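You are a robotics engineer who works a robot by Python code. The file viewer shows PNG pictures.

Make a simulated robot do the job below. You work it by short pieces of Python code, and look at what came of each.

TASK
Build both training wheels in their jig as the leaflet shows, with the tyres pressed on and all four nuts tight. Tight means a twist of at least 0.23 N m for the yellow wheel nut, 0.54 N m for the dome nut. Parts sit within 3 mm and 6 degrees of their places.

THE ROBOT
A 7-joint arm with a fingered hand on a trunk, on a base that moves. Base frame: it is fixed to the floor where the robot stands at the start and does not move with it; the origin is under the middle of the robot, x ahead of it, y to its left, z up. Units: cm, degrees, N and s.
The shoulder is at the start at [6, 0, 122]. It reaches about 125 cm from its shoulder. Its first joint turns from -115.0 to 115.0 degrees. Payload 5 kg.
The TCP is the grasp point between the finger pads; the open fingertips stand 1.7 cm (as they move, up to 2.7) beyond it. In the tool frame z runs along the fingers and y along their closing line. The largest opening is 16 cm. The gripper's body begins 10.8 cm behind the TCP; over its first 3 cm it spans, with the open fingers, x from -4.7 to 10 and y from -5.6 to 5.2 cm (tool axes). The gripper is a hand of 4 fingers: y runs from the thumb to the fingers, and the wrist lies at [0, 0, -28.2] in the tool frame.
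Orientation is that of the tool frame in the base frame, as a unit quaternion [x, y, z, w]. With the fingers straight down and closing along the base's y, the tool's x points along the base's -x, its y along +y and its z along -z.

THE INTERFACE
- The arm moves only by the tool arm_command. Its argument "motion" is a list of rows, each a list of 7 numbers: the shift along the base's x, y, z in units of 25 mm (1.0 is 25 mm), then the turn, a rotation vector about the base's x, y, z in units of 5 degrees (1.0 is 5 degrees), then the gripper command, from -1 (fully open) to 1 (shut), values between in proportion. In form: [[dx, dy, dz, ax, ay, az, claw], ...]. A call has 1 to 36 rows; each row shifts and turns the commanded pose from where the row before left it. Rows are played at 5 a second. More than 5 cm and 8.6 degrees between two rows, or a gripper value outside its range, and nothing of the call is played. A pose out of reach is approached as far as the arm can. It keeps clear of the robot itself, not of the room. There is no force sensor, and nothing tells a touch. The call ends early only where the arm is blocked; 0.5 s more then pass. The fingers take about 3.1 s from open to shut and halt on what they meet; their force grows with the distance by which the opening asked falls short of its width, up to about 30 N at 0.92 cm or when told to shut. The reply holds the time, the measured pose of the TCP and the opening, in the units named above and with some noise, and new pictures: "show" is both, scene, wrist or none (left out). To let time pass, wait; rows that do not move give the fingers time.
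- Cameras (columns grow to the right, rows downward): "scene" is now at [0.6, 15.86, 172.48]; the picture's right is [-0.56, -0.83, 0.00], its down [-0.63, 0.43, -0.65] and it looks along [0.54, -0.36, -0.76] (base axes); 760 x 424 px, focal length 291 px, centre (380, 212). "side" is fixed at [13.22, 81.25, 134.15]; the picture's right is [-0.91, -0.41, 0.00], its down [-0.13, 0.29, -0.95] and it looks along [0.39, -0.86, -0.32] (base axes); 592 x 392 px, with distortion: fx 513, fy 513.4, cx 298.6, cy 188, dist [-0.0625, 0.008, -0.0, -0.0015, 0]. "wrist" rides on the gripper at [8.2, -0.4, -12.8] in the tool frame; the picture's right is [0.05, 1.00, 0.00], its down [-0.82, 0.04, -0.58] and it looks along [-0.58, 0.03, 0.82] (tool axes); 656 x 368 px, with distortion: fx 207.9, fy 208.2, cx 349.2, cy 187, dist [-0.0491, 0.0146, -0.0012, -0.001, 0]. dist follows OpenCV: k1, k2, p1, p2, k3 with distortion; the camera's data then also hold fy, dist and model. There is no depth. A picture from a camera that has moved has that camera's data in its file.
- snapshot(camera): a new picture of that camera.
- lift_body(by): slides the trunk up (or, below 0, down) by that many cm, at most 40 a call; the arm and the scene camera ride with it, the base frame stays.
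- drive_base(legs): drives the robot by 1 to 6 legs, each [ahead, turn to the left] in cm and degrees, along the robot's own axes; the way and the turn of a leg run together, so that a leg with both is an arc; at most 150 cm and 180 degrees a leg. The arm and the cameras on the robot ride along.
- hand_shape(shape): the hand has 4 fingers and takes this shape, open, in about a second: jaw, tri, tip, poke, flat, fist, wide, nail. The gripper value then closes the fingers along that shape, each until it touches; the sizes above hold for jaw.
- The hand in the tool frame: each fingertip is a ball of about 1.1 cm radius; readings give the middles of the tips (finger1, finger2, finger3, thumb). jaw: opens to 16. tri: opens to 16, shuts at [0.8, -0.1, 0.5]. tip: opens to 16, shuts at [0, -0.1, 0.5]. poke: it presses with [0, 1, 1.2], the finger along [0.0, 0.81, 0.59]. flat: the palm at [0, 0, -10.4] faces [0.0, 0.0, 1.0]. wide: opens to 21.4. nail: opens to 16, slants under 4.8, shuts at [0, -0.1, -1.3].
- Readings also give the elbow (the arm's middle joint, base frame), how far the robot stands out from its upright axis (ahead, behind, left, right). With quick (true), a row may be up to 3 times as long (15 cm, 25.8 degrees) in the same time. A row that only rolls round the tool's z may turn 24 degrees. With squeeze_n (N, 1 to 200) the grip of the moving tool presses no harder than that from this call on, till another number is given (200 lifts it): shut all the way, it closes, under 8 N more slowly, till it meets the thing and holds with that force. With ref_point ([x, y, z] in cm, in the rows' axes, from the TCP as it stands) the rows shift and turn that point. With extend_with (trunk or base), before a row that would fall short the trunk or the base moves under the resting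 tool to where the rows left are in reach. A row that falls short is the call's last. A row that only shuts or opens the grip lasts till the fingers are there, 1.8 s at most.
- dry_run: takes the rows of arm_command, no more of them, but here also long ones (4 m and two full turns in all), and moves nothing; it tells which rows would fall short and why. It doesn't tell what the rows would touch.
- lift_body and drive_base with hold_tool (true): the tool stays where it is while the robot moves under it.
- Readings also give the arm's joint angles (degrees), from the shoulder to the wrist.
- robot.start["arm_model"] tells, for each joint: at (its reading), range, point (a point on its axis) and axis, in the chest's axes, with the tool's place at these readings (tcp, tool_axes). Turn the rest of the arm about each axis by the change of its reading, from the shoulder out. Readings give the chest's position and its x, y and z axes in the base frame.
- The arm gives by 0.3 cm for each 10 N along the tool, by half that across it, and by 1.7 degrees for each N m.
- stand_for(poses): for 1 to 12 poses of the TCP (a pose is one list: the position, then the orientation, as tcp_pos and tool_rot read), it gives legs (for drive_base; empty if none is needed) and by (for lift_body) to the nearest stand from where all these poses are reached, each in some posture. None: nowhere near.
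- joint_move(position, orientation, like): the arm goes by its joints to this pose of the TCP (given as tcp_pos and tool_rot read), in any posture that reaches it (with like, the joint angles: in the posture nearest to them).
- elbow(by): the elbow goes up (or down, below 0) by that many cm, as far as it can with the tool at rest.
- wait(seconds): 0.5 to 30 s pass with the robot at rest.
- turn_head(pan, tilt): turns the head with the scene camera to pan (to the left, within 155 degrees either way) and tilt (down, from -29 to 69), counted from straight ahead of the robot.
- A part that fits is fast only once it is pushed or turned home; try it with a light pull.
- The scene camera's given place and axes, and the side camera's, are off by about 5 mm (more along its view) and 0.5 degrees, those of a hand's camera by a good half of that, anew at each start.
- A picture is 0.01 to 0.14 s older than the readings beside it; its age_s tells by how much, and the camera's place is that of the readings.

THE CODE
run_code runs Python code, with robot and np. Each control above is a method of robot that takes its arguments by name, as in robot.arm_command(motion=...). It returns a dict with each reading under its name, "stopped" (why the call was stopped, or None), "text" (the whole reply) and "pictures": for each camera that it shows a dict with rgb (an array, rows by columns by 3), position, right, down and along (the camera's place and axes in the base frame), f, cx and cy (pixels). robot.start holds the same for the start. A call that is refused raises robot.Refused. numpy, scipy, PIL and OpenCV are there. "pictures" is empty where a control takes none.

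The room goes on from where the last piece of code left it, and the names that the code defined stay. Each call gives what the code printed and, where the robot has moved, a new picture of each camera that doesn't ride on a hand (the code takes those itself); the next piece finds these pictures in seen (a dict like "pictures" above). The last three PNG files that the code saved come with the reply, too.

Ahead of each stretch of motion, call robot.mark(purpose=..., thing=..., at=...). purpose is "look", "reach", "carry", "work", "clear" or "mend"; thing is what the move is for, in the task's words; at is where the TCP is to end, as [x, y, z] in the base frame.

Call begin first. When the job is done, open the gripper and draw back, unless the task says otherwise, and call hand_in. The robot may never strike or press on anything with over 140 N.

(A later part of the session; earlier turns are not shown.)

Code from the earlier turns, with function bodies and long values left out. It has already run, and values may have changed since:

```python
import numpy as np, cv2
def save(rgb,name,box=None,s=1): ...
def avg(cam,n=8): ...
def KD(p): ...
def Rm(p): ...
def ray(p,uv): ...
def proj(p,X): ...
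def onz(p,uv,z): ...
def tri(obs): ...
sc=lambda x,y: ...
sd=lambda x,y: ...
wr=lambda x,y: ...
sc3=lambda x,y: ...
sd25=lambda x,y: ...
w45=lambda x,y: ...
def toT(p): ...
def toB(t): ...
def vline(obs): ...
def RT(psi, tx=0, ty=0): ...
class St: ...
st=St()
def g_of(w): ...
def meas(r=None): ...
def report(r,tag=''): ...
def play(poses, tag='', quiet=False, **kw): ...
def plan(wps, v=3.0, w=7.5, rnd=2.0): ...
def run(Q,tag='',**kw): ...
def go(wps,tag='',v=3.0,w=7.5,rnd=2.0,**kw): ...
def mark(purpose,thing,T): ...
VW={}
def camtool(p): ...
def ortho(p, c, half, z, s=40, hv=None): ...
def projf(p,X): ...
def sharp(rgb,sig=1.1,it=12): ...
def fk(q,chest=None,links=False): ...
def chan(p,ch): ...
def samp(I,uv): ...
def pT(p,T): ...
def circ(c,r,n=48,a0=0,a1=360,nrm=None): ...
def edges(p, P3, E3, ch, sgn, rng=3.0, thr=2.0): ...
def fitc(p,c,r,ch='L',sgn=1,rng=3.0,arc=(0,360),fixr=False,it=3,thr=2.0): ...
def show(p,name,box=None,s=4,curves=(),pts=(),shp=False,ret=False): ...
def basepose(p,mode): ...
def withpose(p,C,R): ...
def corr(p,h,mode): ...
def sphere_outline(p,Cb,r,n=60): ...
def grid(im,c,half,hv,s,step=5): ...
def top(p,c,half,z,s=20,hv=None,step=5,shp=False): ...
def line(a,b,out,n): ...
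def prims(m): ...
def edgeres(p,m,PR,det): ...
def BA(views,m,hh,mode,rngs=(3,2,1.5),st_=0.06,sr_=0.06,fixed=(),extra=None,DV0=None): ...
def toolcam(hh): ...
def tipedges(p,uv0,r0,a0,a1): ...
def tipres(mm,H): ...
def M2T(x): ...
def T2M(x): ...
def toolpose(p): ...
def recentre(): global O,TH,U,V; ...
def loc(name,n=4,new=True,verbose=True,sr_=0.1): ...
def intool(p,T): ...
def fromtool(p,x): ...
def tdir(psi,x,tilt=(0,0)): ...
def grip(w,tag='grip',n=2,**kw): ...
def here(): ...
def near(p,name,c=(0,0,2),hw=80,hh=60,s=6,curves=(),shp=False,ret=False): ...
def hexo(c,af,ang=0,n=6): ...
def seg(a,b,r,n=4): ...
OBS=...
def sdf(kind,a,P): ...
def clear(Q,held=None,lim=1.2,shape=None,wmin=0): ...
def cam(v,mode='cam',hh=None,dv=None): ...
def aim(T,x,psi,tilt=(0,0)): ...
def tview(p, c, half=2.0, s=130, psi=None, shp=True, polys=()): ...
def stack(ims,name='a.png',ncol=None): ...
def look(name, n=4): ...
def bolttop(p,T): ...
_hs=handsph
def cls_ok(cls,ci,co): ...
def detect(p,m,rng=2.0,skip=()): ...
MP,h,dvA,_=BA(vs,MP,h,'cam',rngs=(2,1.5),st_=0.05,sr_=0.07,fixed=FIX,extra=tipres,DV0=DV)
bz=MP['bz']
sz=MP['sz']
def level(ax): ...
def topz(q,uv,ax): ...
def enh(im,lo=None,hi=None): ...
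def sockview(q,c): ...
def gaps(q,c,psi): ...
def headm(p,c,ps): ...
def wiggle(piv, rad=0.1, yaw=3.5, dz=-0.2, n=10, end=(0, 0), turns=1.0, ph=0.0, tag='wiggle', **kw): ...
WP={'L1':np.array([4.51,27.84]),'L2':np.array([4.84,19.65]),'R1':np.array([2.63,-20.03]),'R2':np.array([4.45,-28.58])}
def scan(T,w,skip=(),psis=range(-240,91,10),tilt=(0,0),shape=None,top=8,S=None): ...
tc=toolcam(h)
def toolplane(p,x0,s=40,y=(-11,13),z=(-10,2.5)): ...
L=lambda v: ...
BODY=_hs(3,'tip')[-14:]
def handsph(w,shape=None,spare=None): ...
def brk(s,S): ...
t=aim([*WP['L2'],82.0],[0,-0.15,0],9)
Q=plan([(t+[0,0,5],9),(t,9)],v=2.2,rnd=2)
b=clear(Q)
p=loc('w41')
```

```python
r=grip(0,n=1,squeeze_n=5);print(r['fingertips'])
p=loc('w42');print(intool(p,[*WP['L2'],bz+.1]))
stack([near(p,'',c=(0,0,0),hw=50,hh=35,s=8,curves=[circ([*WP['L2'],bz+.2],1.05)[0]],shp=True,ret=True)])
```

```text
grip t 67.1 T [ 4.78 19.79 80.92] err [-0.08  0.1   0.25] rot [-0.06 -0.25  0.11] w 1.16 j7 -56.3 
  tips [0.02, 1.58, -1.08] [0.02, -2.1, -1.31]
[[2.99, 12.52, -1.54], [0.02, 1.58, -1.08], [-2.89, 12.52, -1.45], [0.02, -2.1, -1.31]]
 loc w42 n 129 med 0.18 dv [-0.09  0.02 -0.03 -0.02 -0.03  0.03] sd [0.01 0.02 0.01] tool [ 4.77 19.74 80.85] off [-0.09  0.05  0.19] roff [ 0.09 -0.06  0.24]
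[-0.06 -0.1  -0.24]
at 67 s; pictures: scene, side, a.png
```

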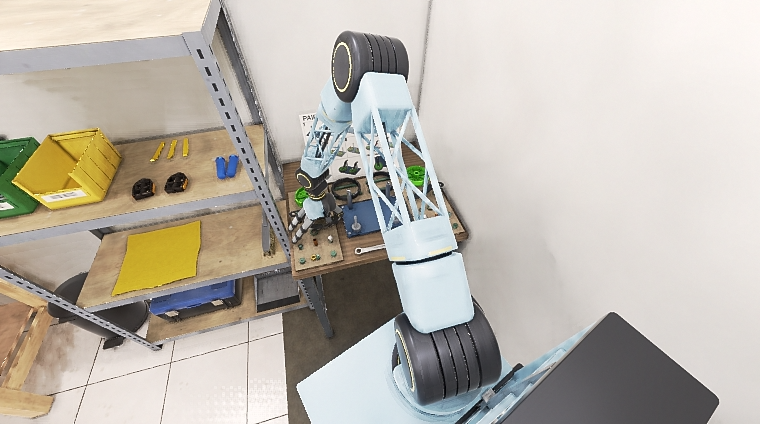

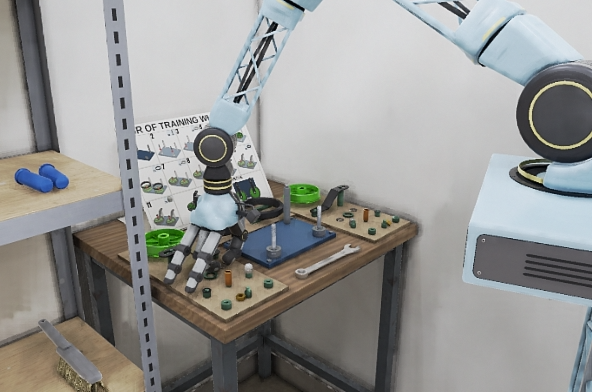

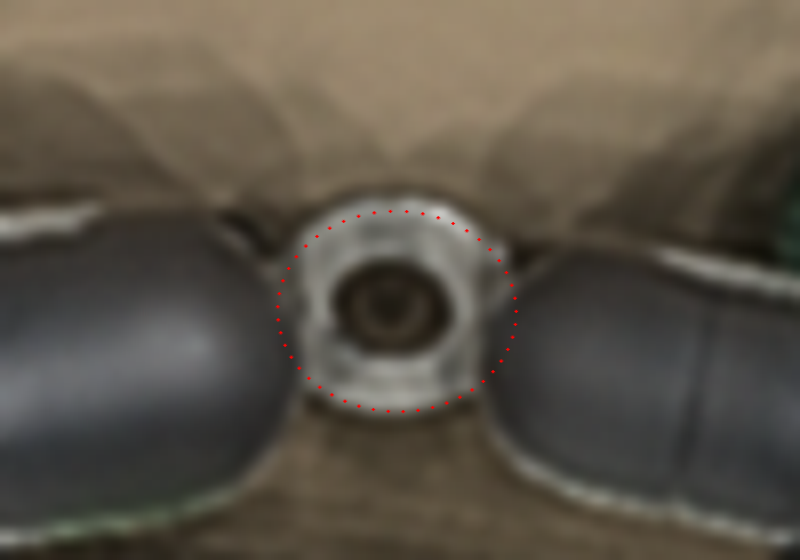

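```python
mark('carry','first left washer',[0,8,88.8])
c=here();run(np.array([np.r_[c+[0,0,0.8*i],st.psi,st.tilt,st.g] for i in range(1,7)]),'lift')
p=loc('w43',n=8);print(st.last['fingertips'])
stack([near(p,'',c=(0,0,0),hw=50,hh=35,s=8,shp=True,ret=True)])
```

```text
lift t 68.8 T [ 4.84 19.67 85.57] err [-0.02 -0.02  0.1 ] rot [-0.08 -0.14  0.11] w 1.18 j7 -57.9 
 loc w43 n 176 med 0.17 dv [-0.02 -0.08 -0.09  0.02 -0.01 -0.02] sd [0.02 0.02 0.01] tool [ 4.83 19.71 85.52] off [-0.03  0.02  0.05] roff [ 0.03 -0.13  0.27]
[[3.01, 9.98, 0.22], [0.02, 1.58, -1.08], [-2.95, 10.02, 0.25], [0.02, -2.1, -1.31]]
at 69 s; pictures: scene, side, a.png
```

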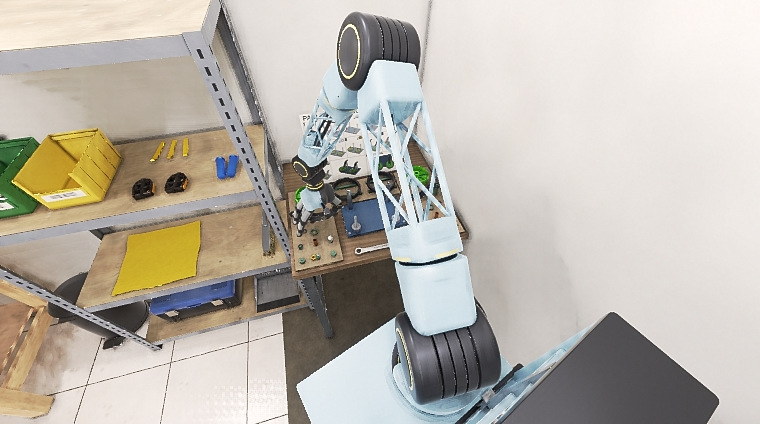

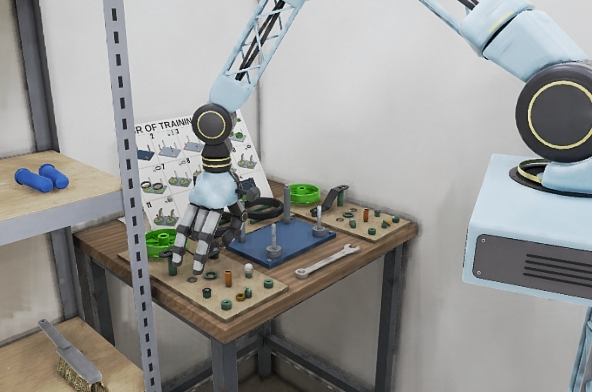

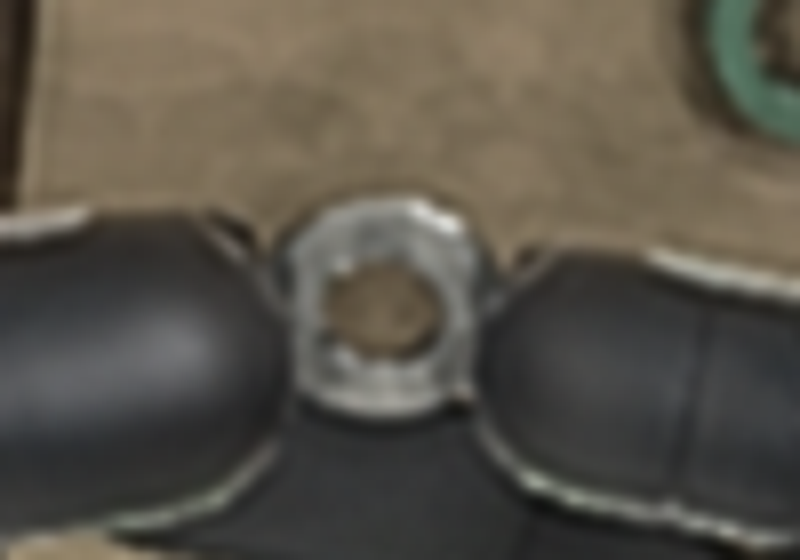

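```python
def inhand(p,x0,r,ch='L',sgn=-1,arc=(0,360),rng=2.5,thr=1.5,fixr=False):
    f=fitc(p,fromtool(p,x0),r,ch,sgn,rng=rng,thr=thr,arc=arc,fixr=fixr)
    if f is None: print('  no fit');return None
    x=intool(p,f['c']);print('  inhand',x,'r %.2f n %d rms %.2f'%(f['r'],f['n'],f['rms']));return x
def uv2tool(uv,z): return onz(tc,np.array(uv,float),z)
uv0=projf(tc,[0,0,0])[0];print(uv2tool([int(uv0[0]-50)+383/8-.5,int(uv0[1]-35)+310/8-.5],-0.26))
wc=inhand(p,[-0.04,-0.22,-0.26],0.53,'B',-1);inhand(p,[-0.04,-0.22,-0.26],0.53,'RB',1);inhand(L('w42'),[-0.04,-0.15,-0.26],0.53,'L',-1)
BT={'L':np.array([0.0,8.0,89.15]),'R':np.array([0.0,-8.0,89.15])}
st.off=np.array([0,0.05,0.0])
t=aim(BT['L']+[0,0,0.7],wc,9)
Q=plan([([4.0,17.5,91.0],),(t+[0,0.8,1.2],),(t,)],v=2.5,rnd=2);b=clear(Q,np.array([[0,0,-0.2,0.2]]),wmin=1.2,shape='nail');run(Q,'carry')
p=loc('w44',n=8);w2=inhand(p,wc,0.53,'B',-1);print('washer',fromtool(p,wc))
stack([near(p,'',c=(0,0,0.5),hw=45,hh=40,s=8,curves=[circ(BT['L'],.38,16)[0],circ(fromtool(p,wc),.53,20)[0]],shp=True,ret=True)])
```

```text
[-0.05 -0.23 -0.26]
  inhand [-0.09 -0.21 -0.26] r 0.54 n 40 rms 0.20
  inhand [-0.06 -0.24 -0.26] r 0.49 n 48 rms 0.08
  inhand [-0.05 -0.15 -0.26] r 0.52 n 48 rms 0.09
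  clear: {'boltL': (0.49, '96%', 'held')}
carry t 70.9 T [-0.28  8.25 89.58] err [-0.16  0.11 -0.01] rot [0.2  0.17 0.11] w 1.18 j7 -65.7 
 loc w44 n 306 med 0.12 dv [ 0.03  0.03 -0.08  0.02  0.04  0.04] sd [0.02 0.01 0.01] tool [-0.09  8.2  89.59] off [ 0.03  0.06 -0.  ] roff [0.24 0.13 0.23]
  inhand [-0.13 -0.21 -0.26] r 0.56 n 24 rms 0.21
washer [ 0.03  8.01 89.85]
at 71 s; pictures: scene, side, a.png
```

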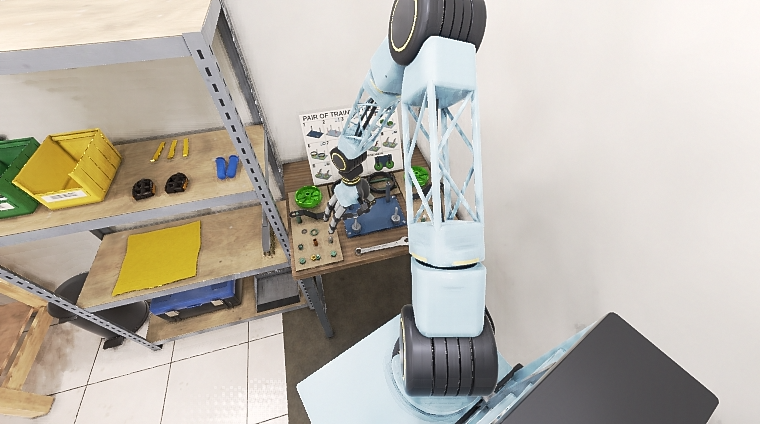

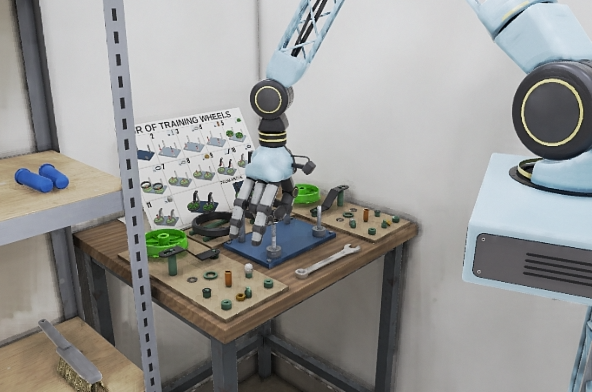

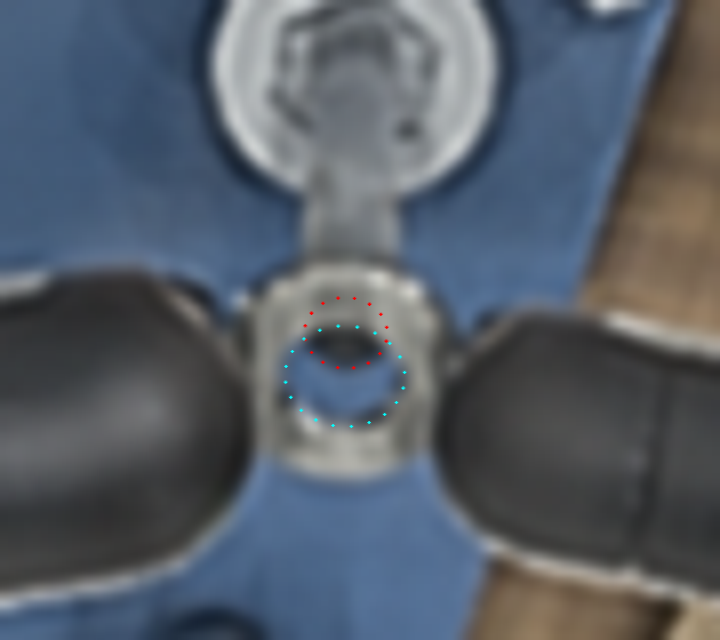

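```python
go([(here()+[-0.01,0.02,-1.25],)],'lower',v=0.3)
p=loc('w45');print('washer',fromtool(p,wc),st.last['fingertips'])
stack([near(p,'',c=(0,0,0),hw=40,hh=35,s=8,curves=[circ(BT['L'],.38,16)[0],circ(fromtool(p,wc),.53,20)[0]],shp=True,ret=True)])
```

```text
lower t 72.6 T [-0.1   8.21 88.26] err [ 0.03  0.04 -0.08] rot [0.2  0.17 0.  ] w 1.18 j7 -65.0 
 loc w45 n 291 med 0.12 dv [ 0.12 -0.04 -0.02 -0.01 -0.07 -0.08] sd [0.01 0.02 0.01] tool [-0.11  8.16 88.25] off [ 0.02 -0.   -0.09] roff [0.14 0.19 0.19]
washer [ 0.01  7.97 88.51] [[3.01, 9.98, 0.22], [0.02, 1.58, -1.08], [-2.95, 10.02, 0.25], [0.02, -2.1, -1.31]]
at 73 s; pictures: scene, side, a.png
```

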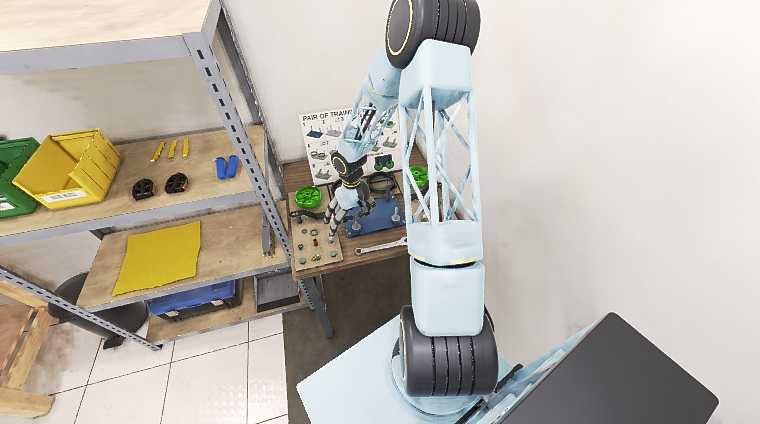

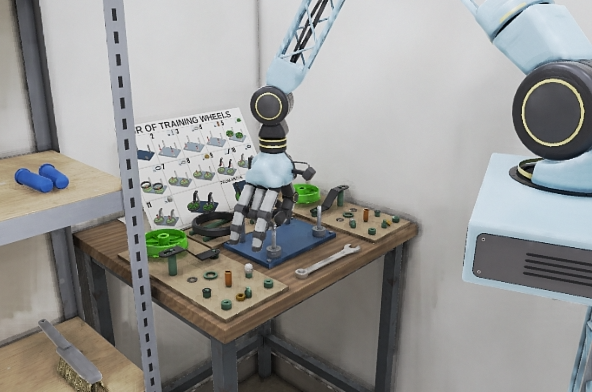

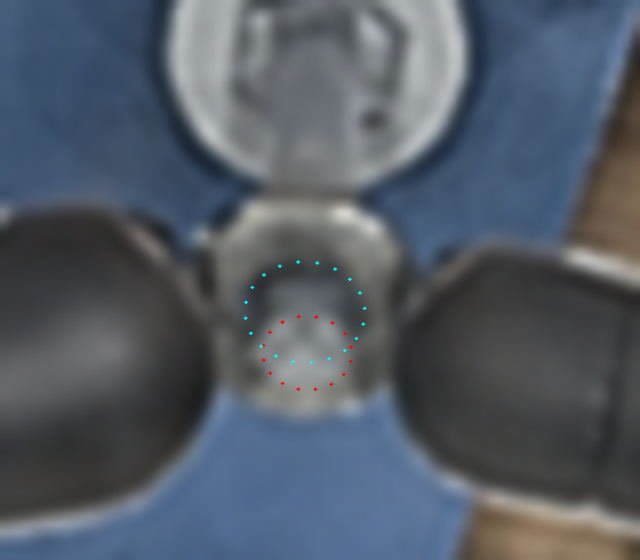

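```python
st.off=np.array([0.02,0.02,-0.05])
Q=plan([(aim([0,8,86.8],wc,-8),-8),(aim([0,8,85.6],wc,-17),-17),(aim([0,8,83.9],wc,-17),-17)],v=0.9,rnd=0.5)
_h=handsph;handsph=lambda w,shape=None,spare=None:_h(w,shape,True);b=clear(Q,wmin=1.5);handsph=_h
run(Q,'slide')
mark('clear','first left washer',[0,8,92])
grip(3.2,n=1);OBS.pop('wL2')
p=loc('w46');print(st.last['fingertips'])
stack([near(p,'',c=(0,0,-1),hw=45,hh=55,s=6,curves=[circ(BT['L'],.38,16)[0],circ([0,8,sz+.25],1.05,30)[0]],shp=True,ret=True)])
```

```text
clear: {'boltL': (0.1, '96%', [0.0, -2.0, -1.0]), 'pegDL': (0.74, '51%', [3.0, 10.0, 0.0]), 'sockL': (0.77, '96%', [0.0, 2.0, -1.0]), 'boardL': (1.19, '96%', [3.0, 10.0, 0.0])}
slide t 74.6 T [-0.14  8.22 83.68] err [-0.1   0.02 -0.01] rot [ 0.12 -0.11  0.13] w 1.18 j7 -44.7 
grip t 76.1 T [-0.13  8.23 83.65] err [-0.09  0.02 -0.04] rot [ 0.12 -0.11  0.13] w 3.14 j7 -44.7 
  tips [-0.03, 2.66, -1.11] [0.01, -2.89, -1.38]
 loc w46 n 194 med 0.17 dv [-0.07  0.05 -0.12 -0.03  0.01 -0.  ] sd [0.02 0.01 0.01] tool [ 0.06  8.16 83.6 ] off [ 0.1  -0.04 -0.09] roff [ 0.08 -0.03  0.21]
[[3.02, 12.52, -1.54], [-0.03, 2.66, -1.11], [-3.02, 12.05, -1.12], [0.01, -2.89, -1.38]]
at 76 s; pictures: scene, side, a.png
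```

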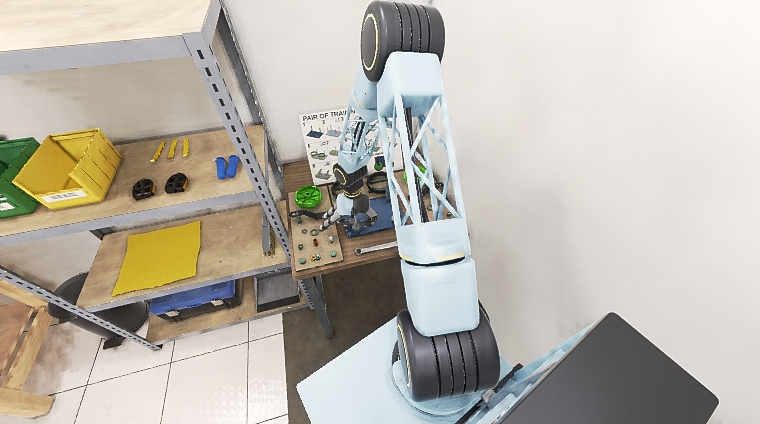

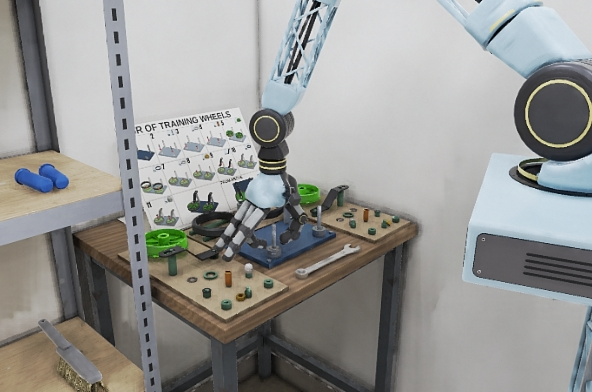

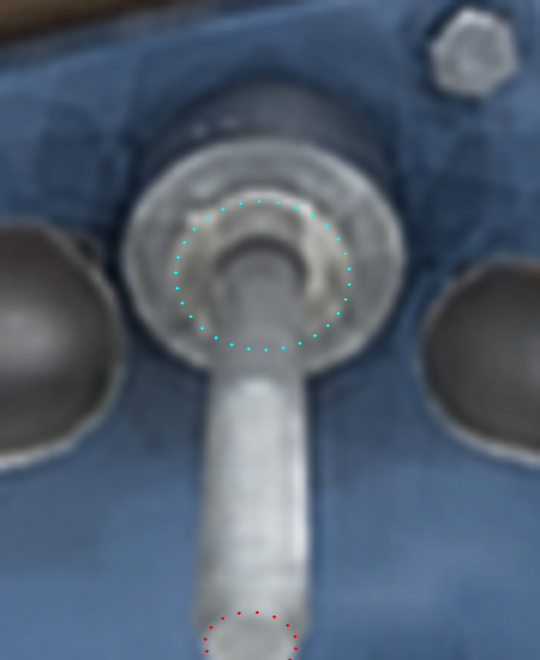

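```python
x,e=tri([(L('w3'),np.array([728,192])/2.5-.5),(L('w1'),np.array([793,256])/2.5-.5),(L('w2'),np.array([656,185])/2-.5),(L('w13'),np.array([322,193])/2-.5)]);print('dome R',toT(x),e)
x,e=tri([(L('w14'),np.array([650,78])/2-.5),(L('w13'),np.array([1018,215])/2-.5),(L('w1'),np.array([1443,283])/2.5-.5)]);print('dome L',toT(x),e)
def scanall(T,w,skip,psis,tilt=(0,0),shape=None,lim=0.8,spare=None):
    S=handsph(w,shape,spare)
    for ps in psis:
        P=toT(toB(np.array(T,float))+RT(ps,*tilt).apply(S[:,:3]));out=[]
        for n,(k,a) in OBS.items():
            if n in skip: continue
            d=sdf(k,a,P)-S[:,3]
            if d.min()<lim: out.append((n,round(float(d.min()),1),S[d.argmin(),:3].round().astype(int).tolist()))
        print(ps,out)
OBS['domeR']=('cyl',[-1.85,-19.65,0.98,82.9])
scanall([*WP['R1'],80.85],3.1,('boardR','wR1'),[-214,-211,-208,-72,-69,-66,36,40,44,48,52,56])
```

```text
dome R [ -1.74 -19.74  81.96] [array([-0.2,  0.3]), array([ 0.2, -0.1]), array([0.4, 0.4]), array([-0.1, -0.3])]
dome L [-3.13 18.54 83.36] [array([ 0.1, -0.3]), array([0.2, 0.5]), array([-0.2, -0.2])]
-214 [('slvR', 0.7, [0, 5, -3]), ('pegOR', 0.5, [-3, 12, -1]), ('pegBR', 0.3, [3, 12, -2]), ('holdR', 0.4, [0, 2, -1])]
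-211 [('pegOR', 0.7, [-3, 12, -1]), ('holdR', 0.3, [0, 2, -1])]
-208 [('pegBR', 0.7, [-3, 12, -2]), ('holdR', 0.1, [0, 2, -1])]
-72 [('jig', 0.5, [3, 12, -1]), ('brkLoR', -0.1, [0, 5, -2]), ('slvR', 0.1, [0, -6, -3]), ('domeR', -0.4, [0, -5, -2])]
-69 [('jig', 0.0, [3, 12, -1]), ('brkLoR', -0.0, [0, 5, -2]), ('slvR', -0.2, [0, -6, -3]), ('domeR', -0.2, [0, -4, -2])]
-66 [('jig', -0.4, [3, 12, -1]), ('brkLoR', 0.1, [0, 5, -2]), ('slvR', -0.4, [0, -6, -3]), ('domeR', -0.0, [0, -4, -2])]
36 [('jig', -0.5, [-3, 12, -1]), ('sockR', -0.8, [-3, 12, -2]), ('brkHiR', -0.0, [0, -7, -6]), ('brkMidR', -0.0, [0, -7, -6]), ('holdR', -0.1, [0, -3, -1]), ('boltR', 0.4, [-3, 11, -3]), ('spanner', 0.4, [3, 12, -1]), ('brkMd2R', 0.8, [0, -6, -3])]
40 [('jig', -0.3, [-3, 12, -1]), ('sockR', 0.1, [-3, 11, -3]), ('brkHiR', -0.2, [0, -7, -6]), ('brkMidR', -0.4, [0, -7, -6]), ('holdR', 0.0, [0, -3, -1]), ('brkMd2R', 0.4, [0, -6, -3])]
44 [('jig', 0.3, [-3, 12, -1]), ('brkHiR', -0.2, [0, -7, -6]), ('brkMidR', -0.7, [0, -7, -6]), ('holdR', 0.2, [0, -3, -1]), ('brkMd2R', 0.1, [0, -6, -3])]
48 [('brkHiR', 0.0, [0, -7, -6]), ('brkMidR', -1.0, [0, -7, -6]), ('brkLoR', 0.7, [0, -5, -2]), ('pegDR', 0.6, [0, 5, -2]), ('holdR', 0.3, [0, -3, -1]), ('domeR', 0.8, [0, 3, -2]), ('brkMd2R', -0.2, [0, -6, -3])]
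52 [('brkHiR', 0.4, [0, -7, -6]), ('brkMidR', -1.1, [0, -7, -6]), ('brkLoR', 0.3, [0, -5, -2]), ('pegDR', 0.3, [0, 5, -2]), ('holdR', 0.5, [0, -3, -1]), ('domeR', 0.5, [0, 4, -2]), ('brkMd2R', -0.5, [0, -6, -3])]
56 [('brkHiR', 0.8, [0, -7, -6]), ('brkMidR', -1.0, [0, -7, -6]), ('brkLoR', -0.0, [0, -5, -2]), ('pegIR', 0.4, [3, 12, -2]), ('pegDR', -0.1, [0, 5, -2]), ('holdR', 0.7, [0, -3, -1]), ('domeR', 0.2, [0, 4, -2]), ('brkMd2R', -0.7, [0, -6, -3])]
at 76 s; pictures: none, as the robot has not moved
```

```python
mark('reach','first right washer',[*WP['R1'],80.8])
st.off=np.array([-0.05,0.0,0.0])
t=aim([*WP['R1'],82.0],[-0.03,-0.18,0],-211)
Q=plan([(here()+[0,0,7.5],-17,3.1),([0.5,2,94.3],-55),([2,-13,94.3],-165),(t+[0,0,7],-211),(t,-211)],v=3,w=8.4,rnd=3);b=clear(Q);print(len(Q))
d=None
if min(v[0] for v in b.values())>0.3:
    run(Q,'reach');p=loc('w47');print(st.last['fingertips'],intool(p,[*WP['R1'],bz+.1]),st.last['joint angles'])
    stack([near(p,'',c=(0,0,0),hw=80,hh=45,s=6,curves=[circ([*WP['R1'],bz+.2],1.05)[0]],shp=True,ret=True)])
```

```text
clear: {'sockL': (0.97, '0%', [0.0, -3.0, -1.0]), 'boltL': (0.93, '6%', [0.0, -3.0, -1.0]), 'pegOR': (0.79, '98%', [-3.0, 12.0, -1.0]), 'slvR': (1.15, '98%', [0.0, 5.0, -2.0]), 'boardR': (1.17, '98%', [0.0, 2.0, -1.0]), 'pegBR': (1.14, '98%', [3.0, 12.0, -1.0]), 'holdR': (0.95, '98%', [0.0, 2.0, -1.0])}
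29
reach t 82.3 T [  2.37 -19.89  81.92] err [-0.25  0.31 -0.08] rot [ 0.04  0.34 -0.13] w 3.15 j7 70.4 
 loc w47 n 170 med 0.24 dv [-0.06 -0.07 -0.1   0.05  0.05  0.01] sd [0.02 0.01 0.01] tool [  2.35 -20.14  81.91] off [-0.26  0.06 -0.09] roff [-0.03  0.25 -0.03]
[[3.02, 12.52, -1.54], [-0.03, 2.66, -1.11], [-2.98, 12.23, -1.28], [0.01, -2.89, -1.38]] [ 0.19 -0.24  0.82] [24.2, 53.4, -20.9, 104.2, 35.7, 29.4, 70.4]
at 82 s; pictures: scene, side, a.png
```

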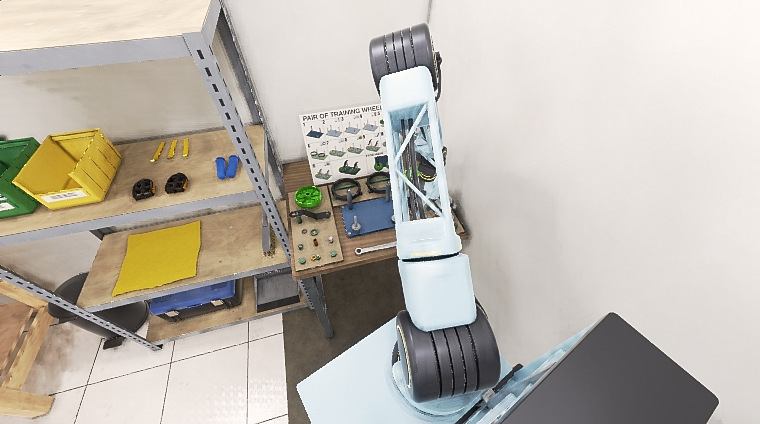

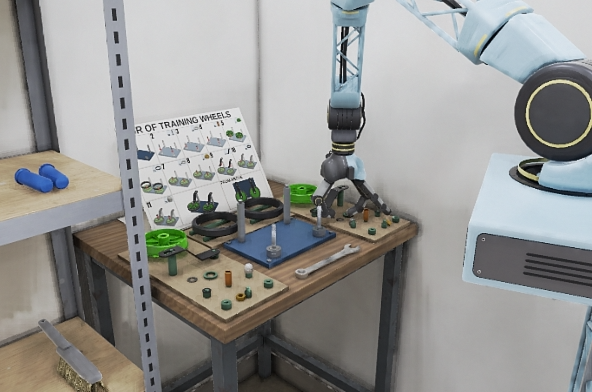

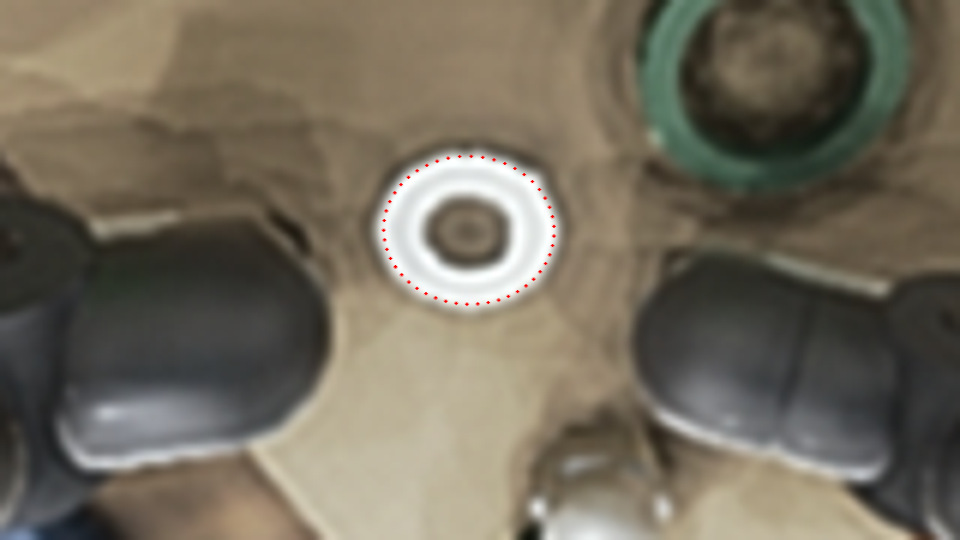

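```python
t=aim([*WP['R1'],80.66],[-0.03,-0.16,0],-211)
go([(t+[0,0,0.6],),(t,)],'touch',v=0.35,rnd=0.1)
p=loc('w48');e=intool(p,[*WP['R1'],bz+.1]);print(st.last['fingertips'],e)
def pinchlift(n=6,sq=5,dz=0.8,tag='pinch+lift'):
    c=here();return run(np.array([np.r_[c,st.psi,st.tilt,1.0]]+[np.r_[c+[0,0,dz*i],st.psi,st.tilt,1.0] for i in range(1,n+1)]),tag,squeeze_n=sq)
if abs(e[0])<0.18 and abs(e[1]+0.16)<0.25 and st.off[2]>0.0:
    mark('carry','first right washer',[0,-8,83.7]);pinchlift()
    p=loc('w49',n=8);print(st.last['fingertips'])
stack([near(p,'',c=(0,0,0),hw=50,hh=35,s=7,shp=True,ret=True)])
```

```text
touch t 83.9 T [  2.81 -20.16  80.8 ] err [-0.02  0.09  0.05] rot [-0.09  0.24 -0.13] w 3.15 j7 70.4 
 loc w48 n 163 med 0.22 dv [ 0.   -0.01 -0.06  0.01  0.03 -0.07] sd [0.02 0.01 0.01] tool [  2.72 -20.21  80.84] off [-0.11  0.03  0.08] roff [-0.13  0.24 -0.03]
[[3.02, 12.52, -1.54], [0.01, 2.62, -1.19], [-2.98, 12.23, -1.28], [0.01, -2.89, -1.38]] [-0.17 -0.1  -0.25]
pinch+lift t 86.0 T [  2.77 -20.03  85.54] err [-0.06  0.21 -0.01] rot [ 0.02  0.23 -0.02] w 0.0 j7 71.7 
 loc w49 n 198 med 0.20 dv [-0.07  0.04 -0.06 -0.01  0.02  0.01] sd [0.02 0.01 0.01] tool [  2.73 -20.31  85.61] off [-0.11 -0.06  0.06] roff [-0.05  0.17  0.01]
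[[3.02, 11.9, -0.97], [0.04, 0.68, -1.21], [-2.99, 11.5, -0.7], [-0.07, -1.18, -1.39]]
at 86 s; pictures: scene, side, a.png
```

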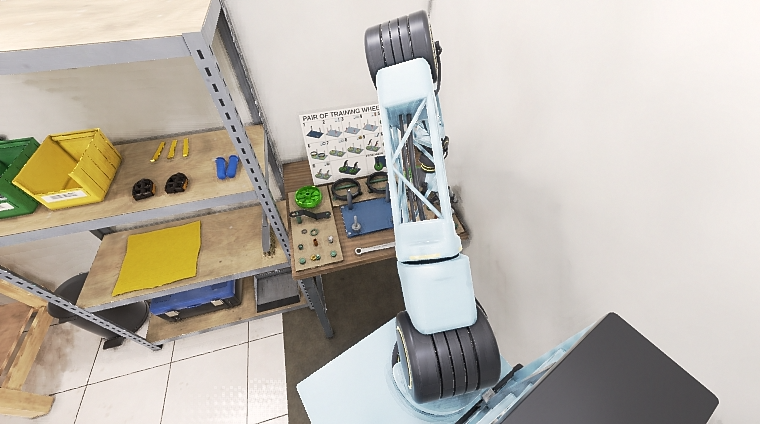

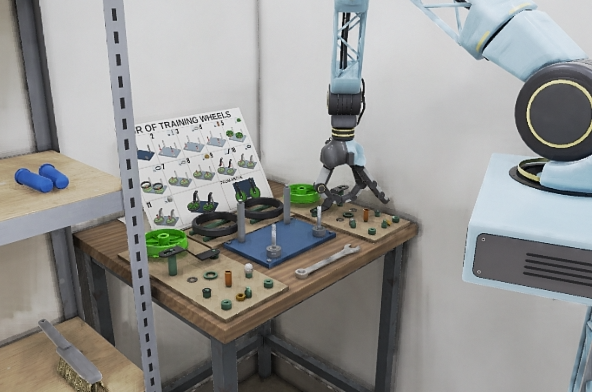

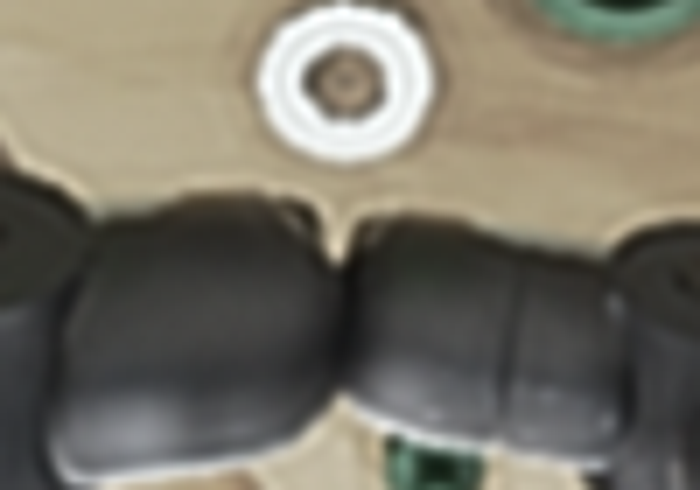

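```python
f=fitc(p,[*WP['R1'],bz+.2],1.05,'B',1,rng=5);print(f['c'],f['r'],f['n']);WP['R1']=f['c'][:2]
mark('mend','first right washer',[*WP['R1'],80.8])
st.off=np.array([-0.11,0.0,0.0])
t=aim([*WP['R1'],80.64],[0.0,-0.16,0],-211)
Q=plan([(t+[0,0,2.0],None,3.1),(t+[0,0,0.6],),(t,)],v=0.8,rnd=0.1);run(Q,'touch')
p=loc('w50');e=intool(p,[*WP['R1'],bz+.1]);print(st.last['fingertips'],e)
stack([near(p,'',c=(0,0,0),hw=50,hh=35,s=6,shp=True,ret=True)])
```

```text
[  2.61 -20.03  81.19] 1.1037301652508125 48
touch t 88.0 T [  2.58 -20.15  80.76] err [-0.06  0.02  0.12] rot [ 0.02  0.23 -0.02] w 2.97 j7 70.1 
 loc w50 n 159 med 0.23 dv [ 0.13  0.07 -0.   -0.05  0.04  0.05] sd [0.02 0.01 0.01] tool [  2.64 -20.2   80.72] off [ 0.   -0.03  0.08] roff [-0.04  0.22  0.01]
[[2.97, 12.51, -1.48], [0.02, 2.59, -1.16], [-3.09, 12.39, -1.4], [0.09, -2.79, -1.4]] [-0.11 -0.13 -0.37]
at 88 s; pictures: scene, side, a.png
```

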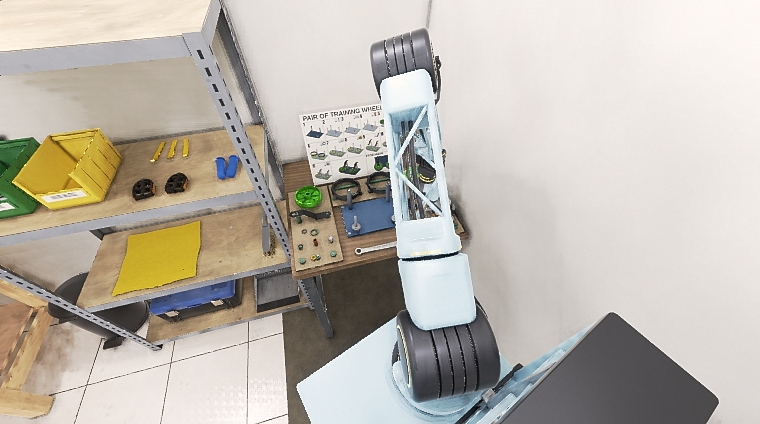

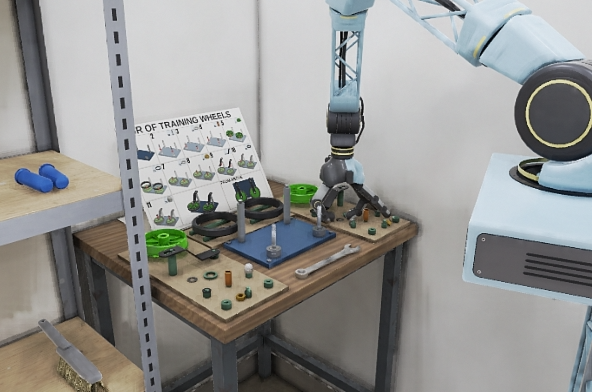

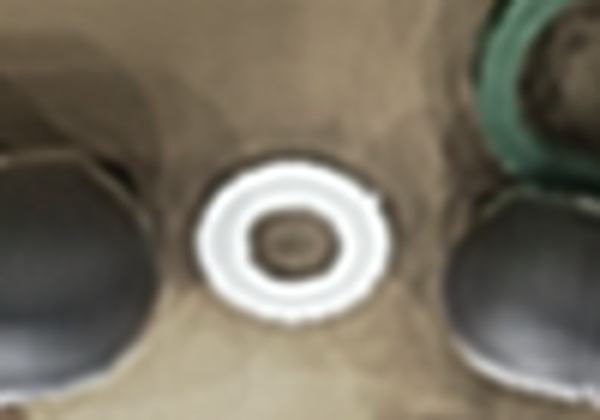

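```python
for v,k in(('w39','L2'),('w40','L2'),('w41','L2'),('w47','R1'),('w48','R1'),('w50','R1')):
    q=L(v);f=fitc(q,[*WP[k],bz+.2],1.05,'B',1,rng=3);g=fitc(q,[*WP[k],bz+.2],.53,'B',-1,rng=2);print(v,f['c'][:2],g['c'][:2],'%.3f %.3f mean %.4f'%(f['r'],g['r'],(f['r']+g['r'])/2),'z',toT(q['P'])[2].round(2),'cmd',toT(VW[v]['cmd'][0])[2].round(2))
PR=prims(MP);print({k:round(float(np.median(edgeres(p,MP,PR,{k:d}))),2) for k,d in p['det'].items()})
stack([near(L('w41'),'',c=(0,0,0),hw=70,hh=35,s=6,ret=True),near(p,'',c=(0,0,0),hw=70,hh=35,s=6,ret=True)],ncol=1)
```

```text
w39 [ 4.85 19.66] [ 4.82 19.67] 1.100 0.516 mean 0.8076 z 82.02 cmd 82.02
w40 [ 4.84 19.66] [ 4.83 19.67] 1.102 0.527 mean 0.8146 z 80.92 cmd 80.92
w41 [ 4.85 19.65] [ 4.83 19.66] 1.102 0.530 mean 0.8161 z 80.82 cmd 80.67
w47 [  2.63 -20.01] [  2.63 -20.02] 1.109 0.520 mean 0.8147 z 81.91 cmd 82.0
w48 [  2.64 -20.02] [  2.63 -20.02] 1.109 0.520 mean 0.8146 z 80.84 cmd 80.75
w50 [  2.63 -20.02] [  2.63 -20.02] 1.114 0.525 mean 0.8196 z 80.72 cmd 80.64
{'bLR': -0.05, 'bRF': -0.02, 'bRR': -0.1, 'bRL': 0.06, 'mF': 0.57, 'jF': 0.42, 'jB': 0.21, 'jL': -0.76, 'sockL': -0.31, 'scrFL': -0.26, 'holdL': -0.27, 'scrFR': -0.06, 'scrBR': -0.04, 'pegIR': 0.2, 'holdR': 0.24}
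at 88 s; pictures: a.png
```

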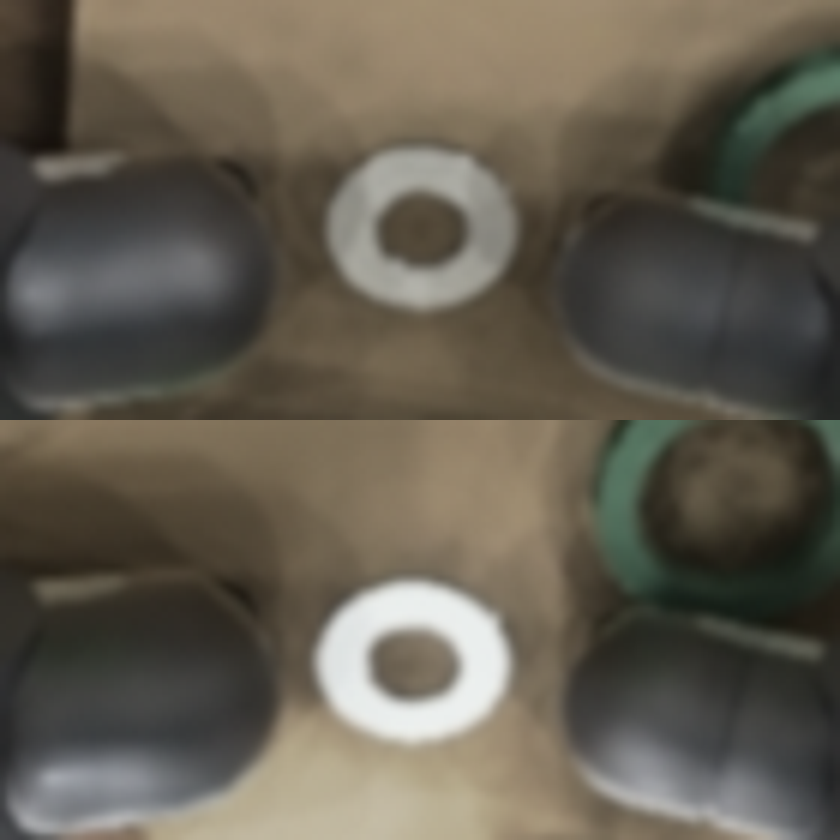

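```python
r=grip(0,n=1,squeeze_n=5)
p=loc('w51');print(intool(p,[*WP['R1'],bz+.1]));a=near(p,'',c=(0,0,0),hw=40,hh=30,s=7,shp=True,ret=True);ims=[a]
def lift(n=6,dz=0.8):
    c=here();return run(np.array([np.r_[c+[0,0,dz*i],st.psi,st.tilt,st.g] for i in range(1,n+1)]),'lift')
if 0.9<r['width']<1.6:
    mark('carry','first right washer',[0,-8,83.7]);lift()
    p=loc('w52',n=8);print(st.last['fingertips']);ims.append(near(p,'',c=(0,0,0),hw=40,hh=30,s=7,shp=True,ret=True))
stack(ims)
```

```text
grip t 88.7 T [  2.56 -20.2   80.76] err [-0.07 -0.03  0.12] rot [ 0.14  0.22 -0.02] w 2.17 j7 70.0 
  tips [0.04, 2.05, -1.19] [-0.01, -2.11, -1.42]
 loc w51 n 156 med 0.26 dv [ 0.12  0.08 -0.01 -0.06  0.02  0.06] sd [0.02 0.01 0.01] tool [  2.62 -20.24  80.72] off [-0.01 -0.07  0.08] roff [-0.03  0.14  0.  ]
[-0.12 -0.17 -0.37]
at 89 s; pictures: scene, side, a.png
```

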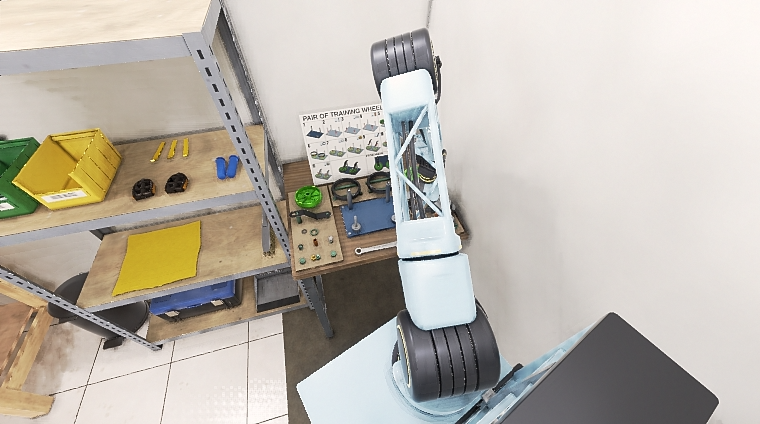

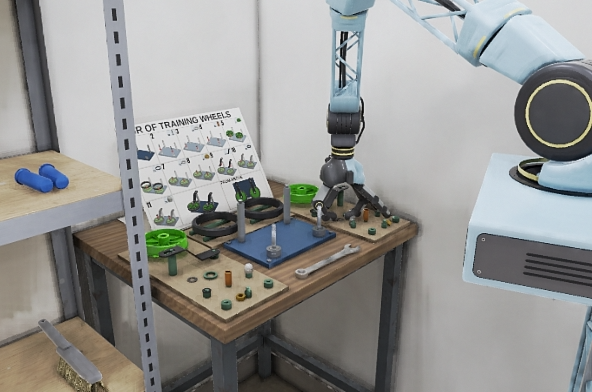

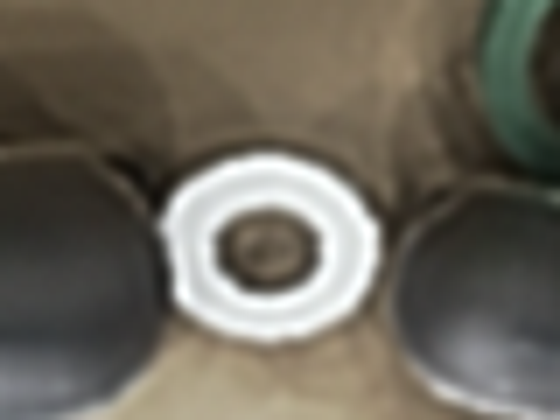

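```python
r=grip(0,n=4,squeeze_n=5);print(r['fingertips'])
p=loc('w51');a=near(p,'',c=(0,0,0),hw=40,hh=30,s=7,shp=True,ret=True);ims=[a]
if 0.9<r['width']<1.6:
    mark('carry','first right washer',[0,-8,83.7]);lift()
    p=loc('w52',n=8);print(st.last['fingertips']);ims.append(near(p,'',c=(0,0,0),hw=40,hh=30,s=7,shp=True,ret=True))
stack(ims)
```

```text
grip t 90.0 T [  2.48 -20.25  80.73] err [-0.16 -0.08  0.09] rot [-0.86  0.56 -0.13] w 1.38 j7 70.9 
  tips [-0.06, 1.53, -1.25] [0.06, -2.02, -1.41]
[[3.0, 11.57, -0.72], [-0.06, 1.53, -1.25], [-3.04, 11.55, -0.72], [0.06, -2.02, -1.41]]
 loc w51 n 158 med 0.26 dv [-0.02 -0.01 -0.02  0.03  0.05  0.  ] sd [0.02 0.01 0.01] tool [  2.53 -20.46  80.83] off [-0.11 -0.3   0.19] roff [-0.85  0.61 -0.1 ]
lift t 91.6 T [  2.43 -20.16  85.36] err [-0.2   0.01 -0.08] rot [-0.1   0.13 -0.02] w 1.38 j7 71.3 
 loc w52 n 178 med 0.20 dv [-0.07 -0.1  -0.06 -0.02  0.02  0.  ] sd [0.02 0.01 0.01] tool [  2.44 -20.27  85.36] off [-0.2  -0.1  -0.08] roff [-0.06  0.18  0.07]
[[3.03, 10.89, -0.19], [-0.06, 1.53, -1.25], [-3.02, 10.9, -0.21], [0.06, -2.02, -1.41]]
at 92 s; pictures: scene, side, a.png
```

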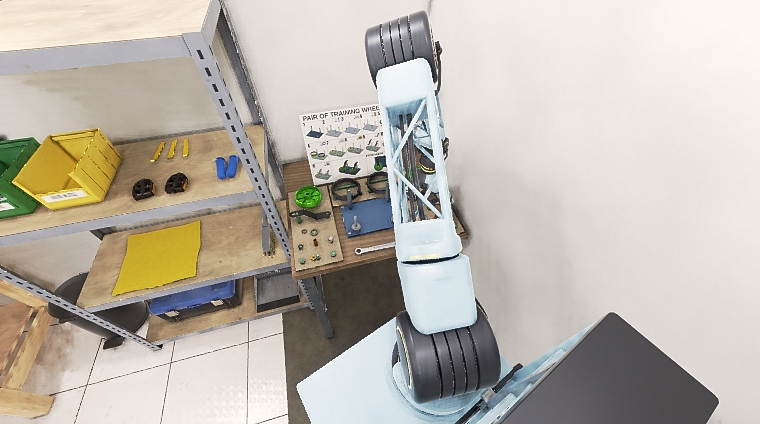

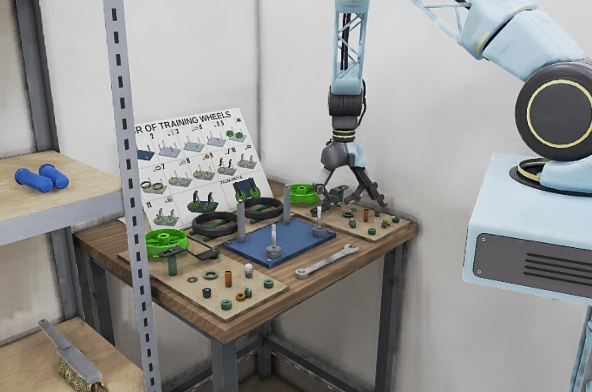

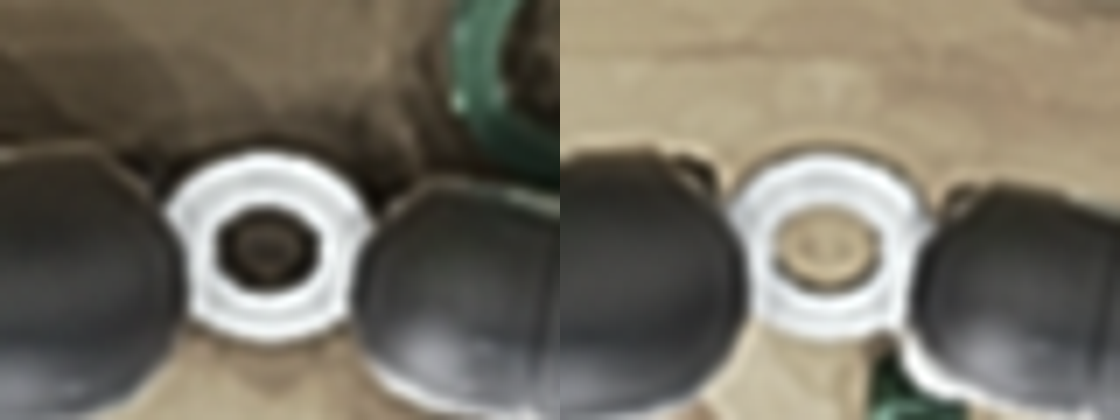

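```python
OBS.pop('wR1')
wc=inhand(p,[-0.05,-0.22,-0.38],0.53,'B',-1);inhand(p,wc,0.53,'RB',1);inhand(L('w51'),wc,0.53,'L',-1)
st.off=np.array([-0.1,-0.02,0.0]);ps=-165
t=aim(BT['R']+[0,0,0.7],wc,ps)
Q=plan([([2.2,-18.5,91.0],-205),(t+[0,-0.8,1.2],ps),(t,)],v=2.5,rnd=2);b=clear(Q,np.array([[0,0,-0.2,0.2]]),wmin=1.2);run(Q,'carry')
p=loc('w53',n=8);w2=inhand(p,wc,0.53,'R',-1);print('washer',fromtool(p,wc))
stack([near(p,'',c=(0,0,0.5),hw=40,hh=40,s=8,curves=[circ(BT['R'],.38,16)[0],circ(fromtool(p,wc),.53,20)[0],circ([0,-8,sz],1.75)[0]],shp=True,ret=True)])
```

```text
inhand [-0.16 -0.2  -0.38] r 0.56 n 48 rms 0.09
  inhand [-0.12 -0.2  -0.38] r 0.50 n 48 rms 0.09
  inhand [-0.15 -0.2  -0.38] r 0.51 n 48 rms 0.01
  clear: {'boltR': (0.37, '96%', 'held')}
carry t 94.1 T [ 0.3  -8.07 89.28] err [ 0.    0.06 -0.19] rot [ 0.14 -0.08 -0.15] w 1.38 j7 45.0 
 loc w53 n 212 med 0.12 dv [ 0.01  0.03 -0.04 -0.09  0.08  0.02] sd [0.02 0.02 0.01] tool [ 0.26 -8.21 89.3 ] off [-0.04 -0.08 -0.17] roff [ 0.13 -0.15 -0.06]
  inhand [-0.16 -0.19 -0.38] r 0.54 n 48 rms 0.10
washer [ 0.05 -8.06 89.68]
at 94 s; pictures: scene, side, a.png
```

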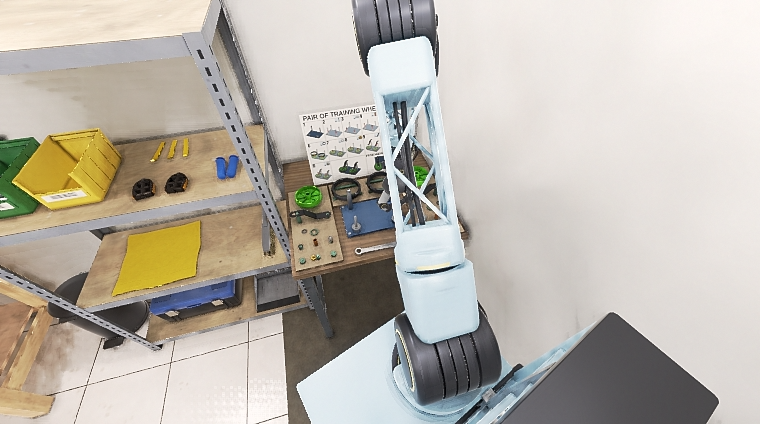

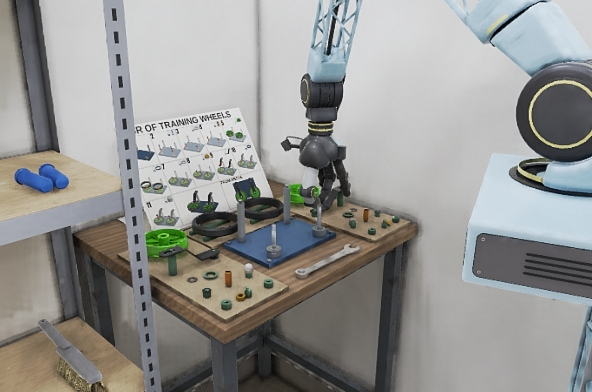

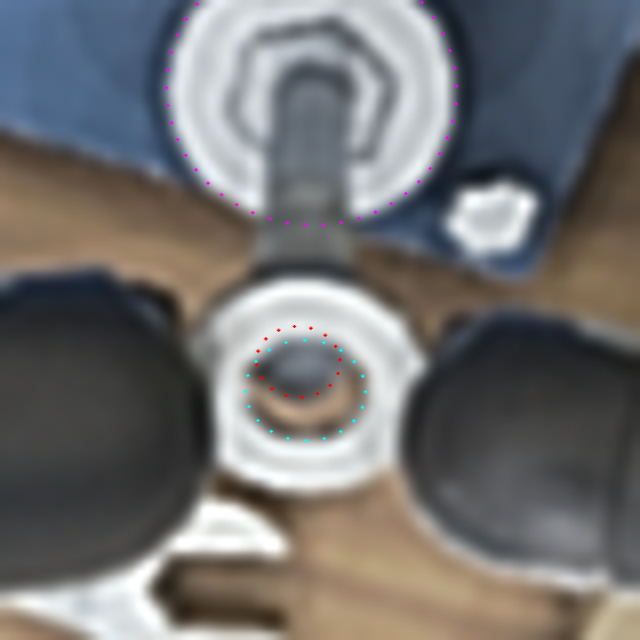

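```python
go([(here()+[-0.05,0.05,-0.15],),(here()+[-0.06,0.05,-1.15],)],'lower',v=0.3,rnd=0.05)
p=loc('w54');print('washer',fromtool(p,wc),st.last['fingertips'])
stack([near(p,'',c=(0,0,0),hw=35,hh=30,s=7,curves=[circ(BT['R'],.38,16)[0],circ(fromtool(p,wc),.53,20)[0]],shp=True,ret=True)])
```

```text
lower t 95.6 T [ 0.1  -8.04 88.14] err [-0.15  0.04 -0.18] rot [ 0.14 -0.08 -0.03] w 1.38 j7 44.6 
 loc w54 n 202 med 0.18 dv [-0.03  0.04  0.03 -0.03  0.06  0.07] sd [0.02 0.02 0.01] tool [ 0.11 -8.21 88.25] off [-0.14 -0.13 -0.07] roff [ 0.08 -0.09  0.01]
washer [-0.1  -8.06 88.63] [[3.03, 10.89, -0.19], [-0.06, 1.53, -1.25], [-3.02, 10.9, -0.21], [0.06, -2.02, -1.41]]
at 96 s; pictures: scene, side, a.png
```

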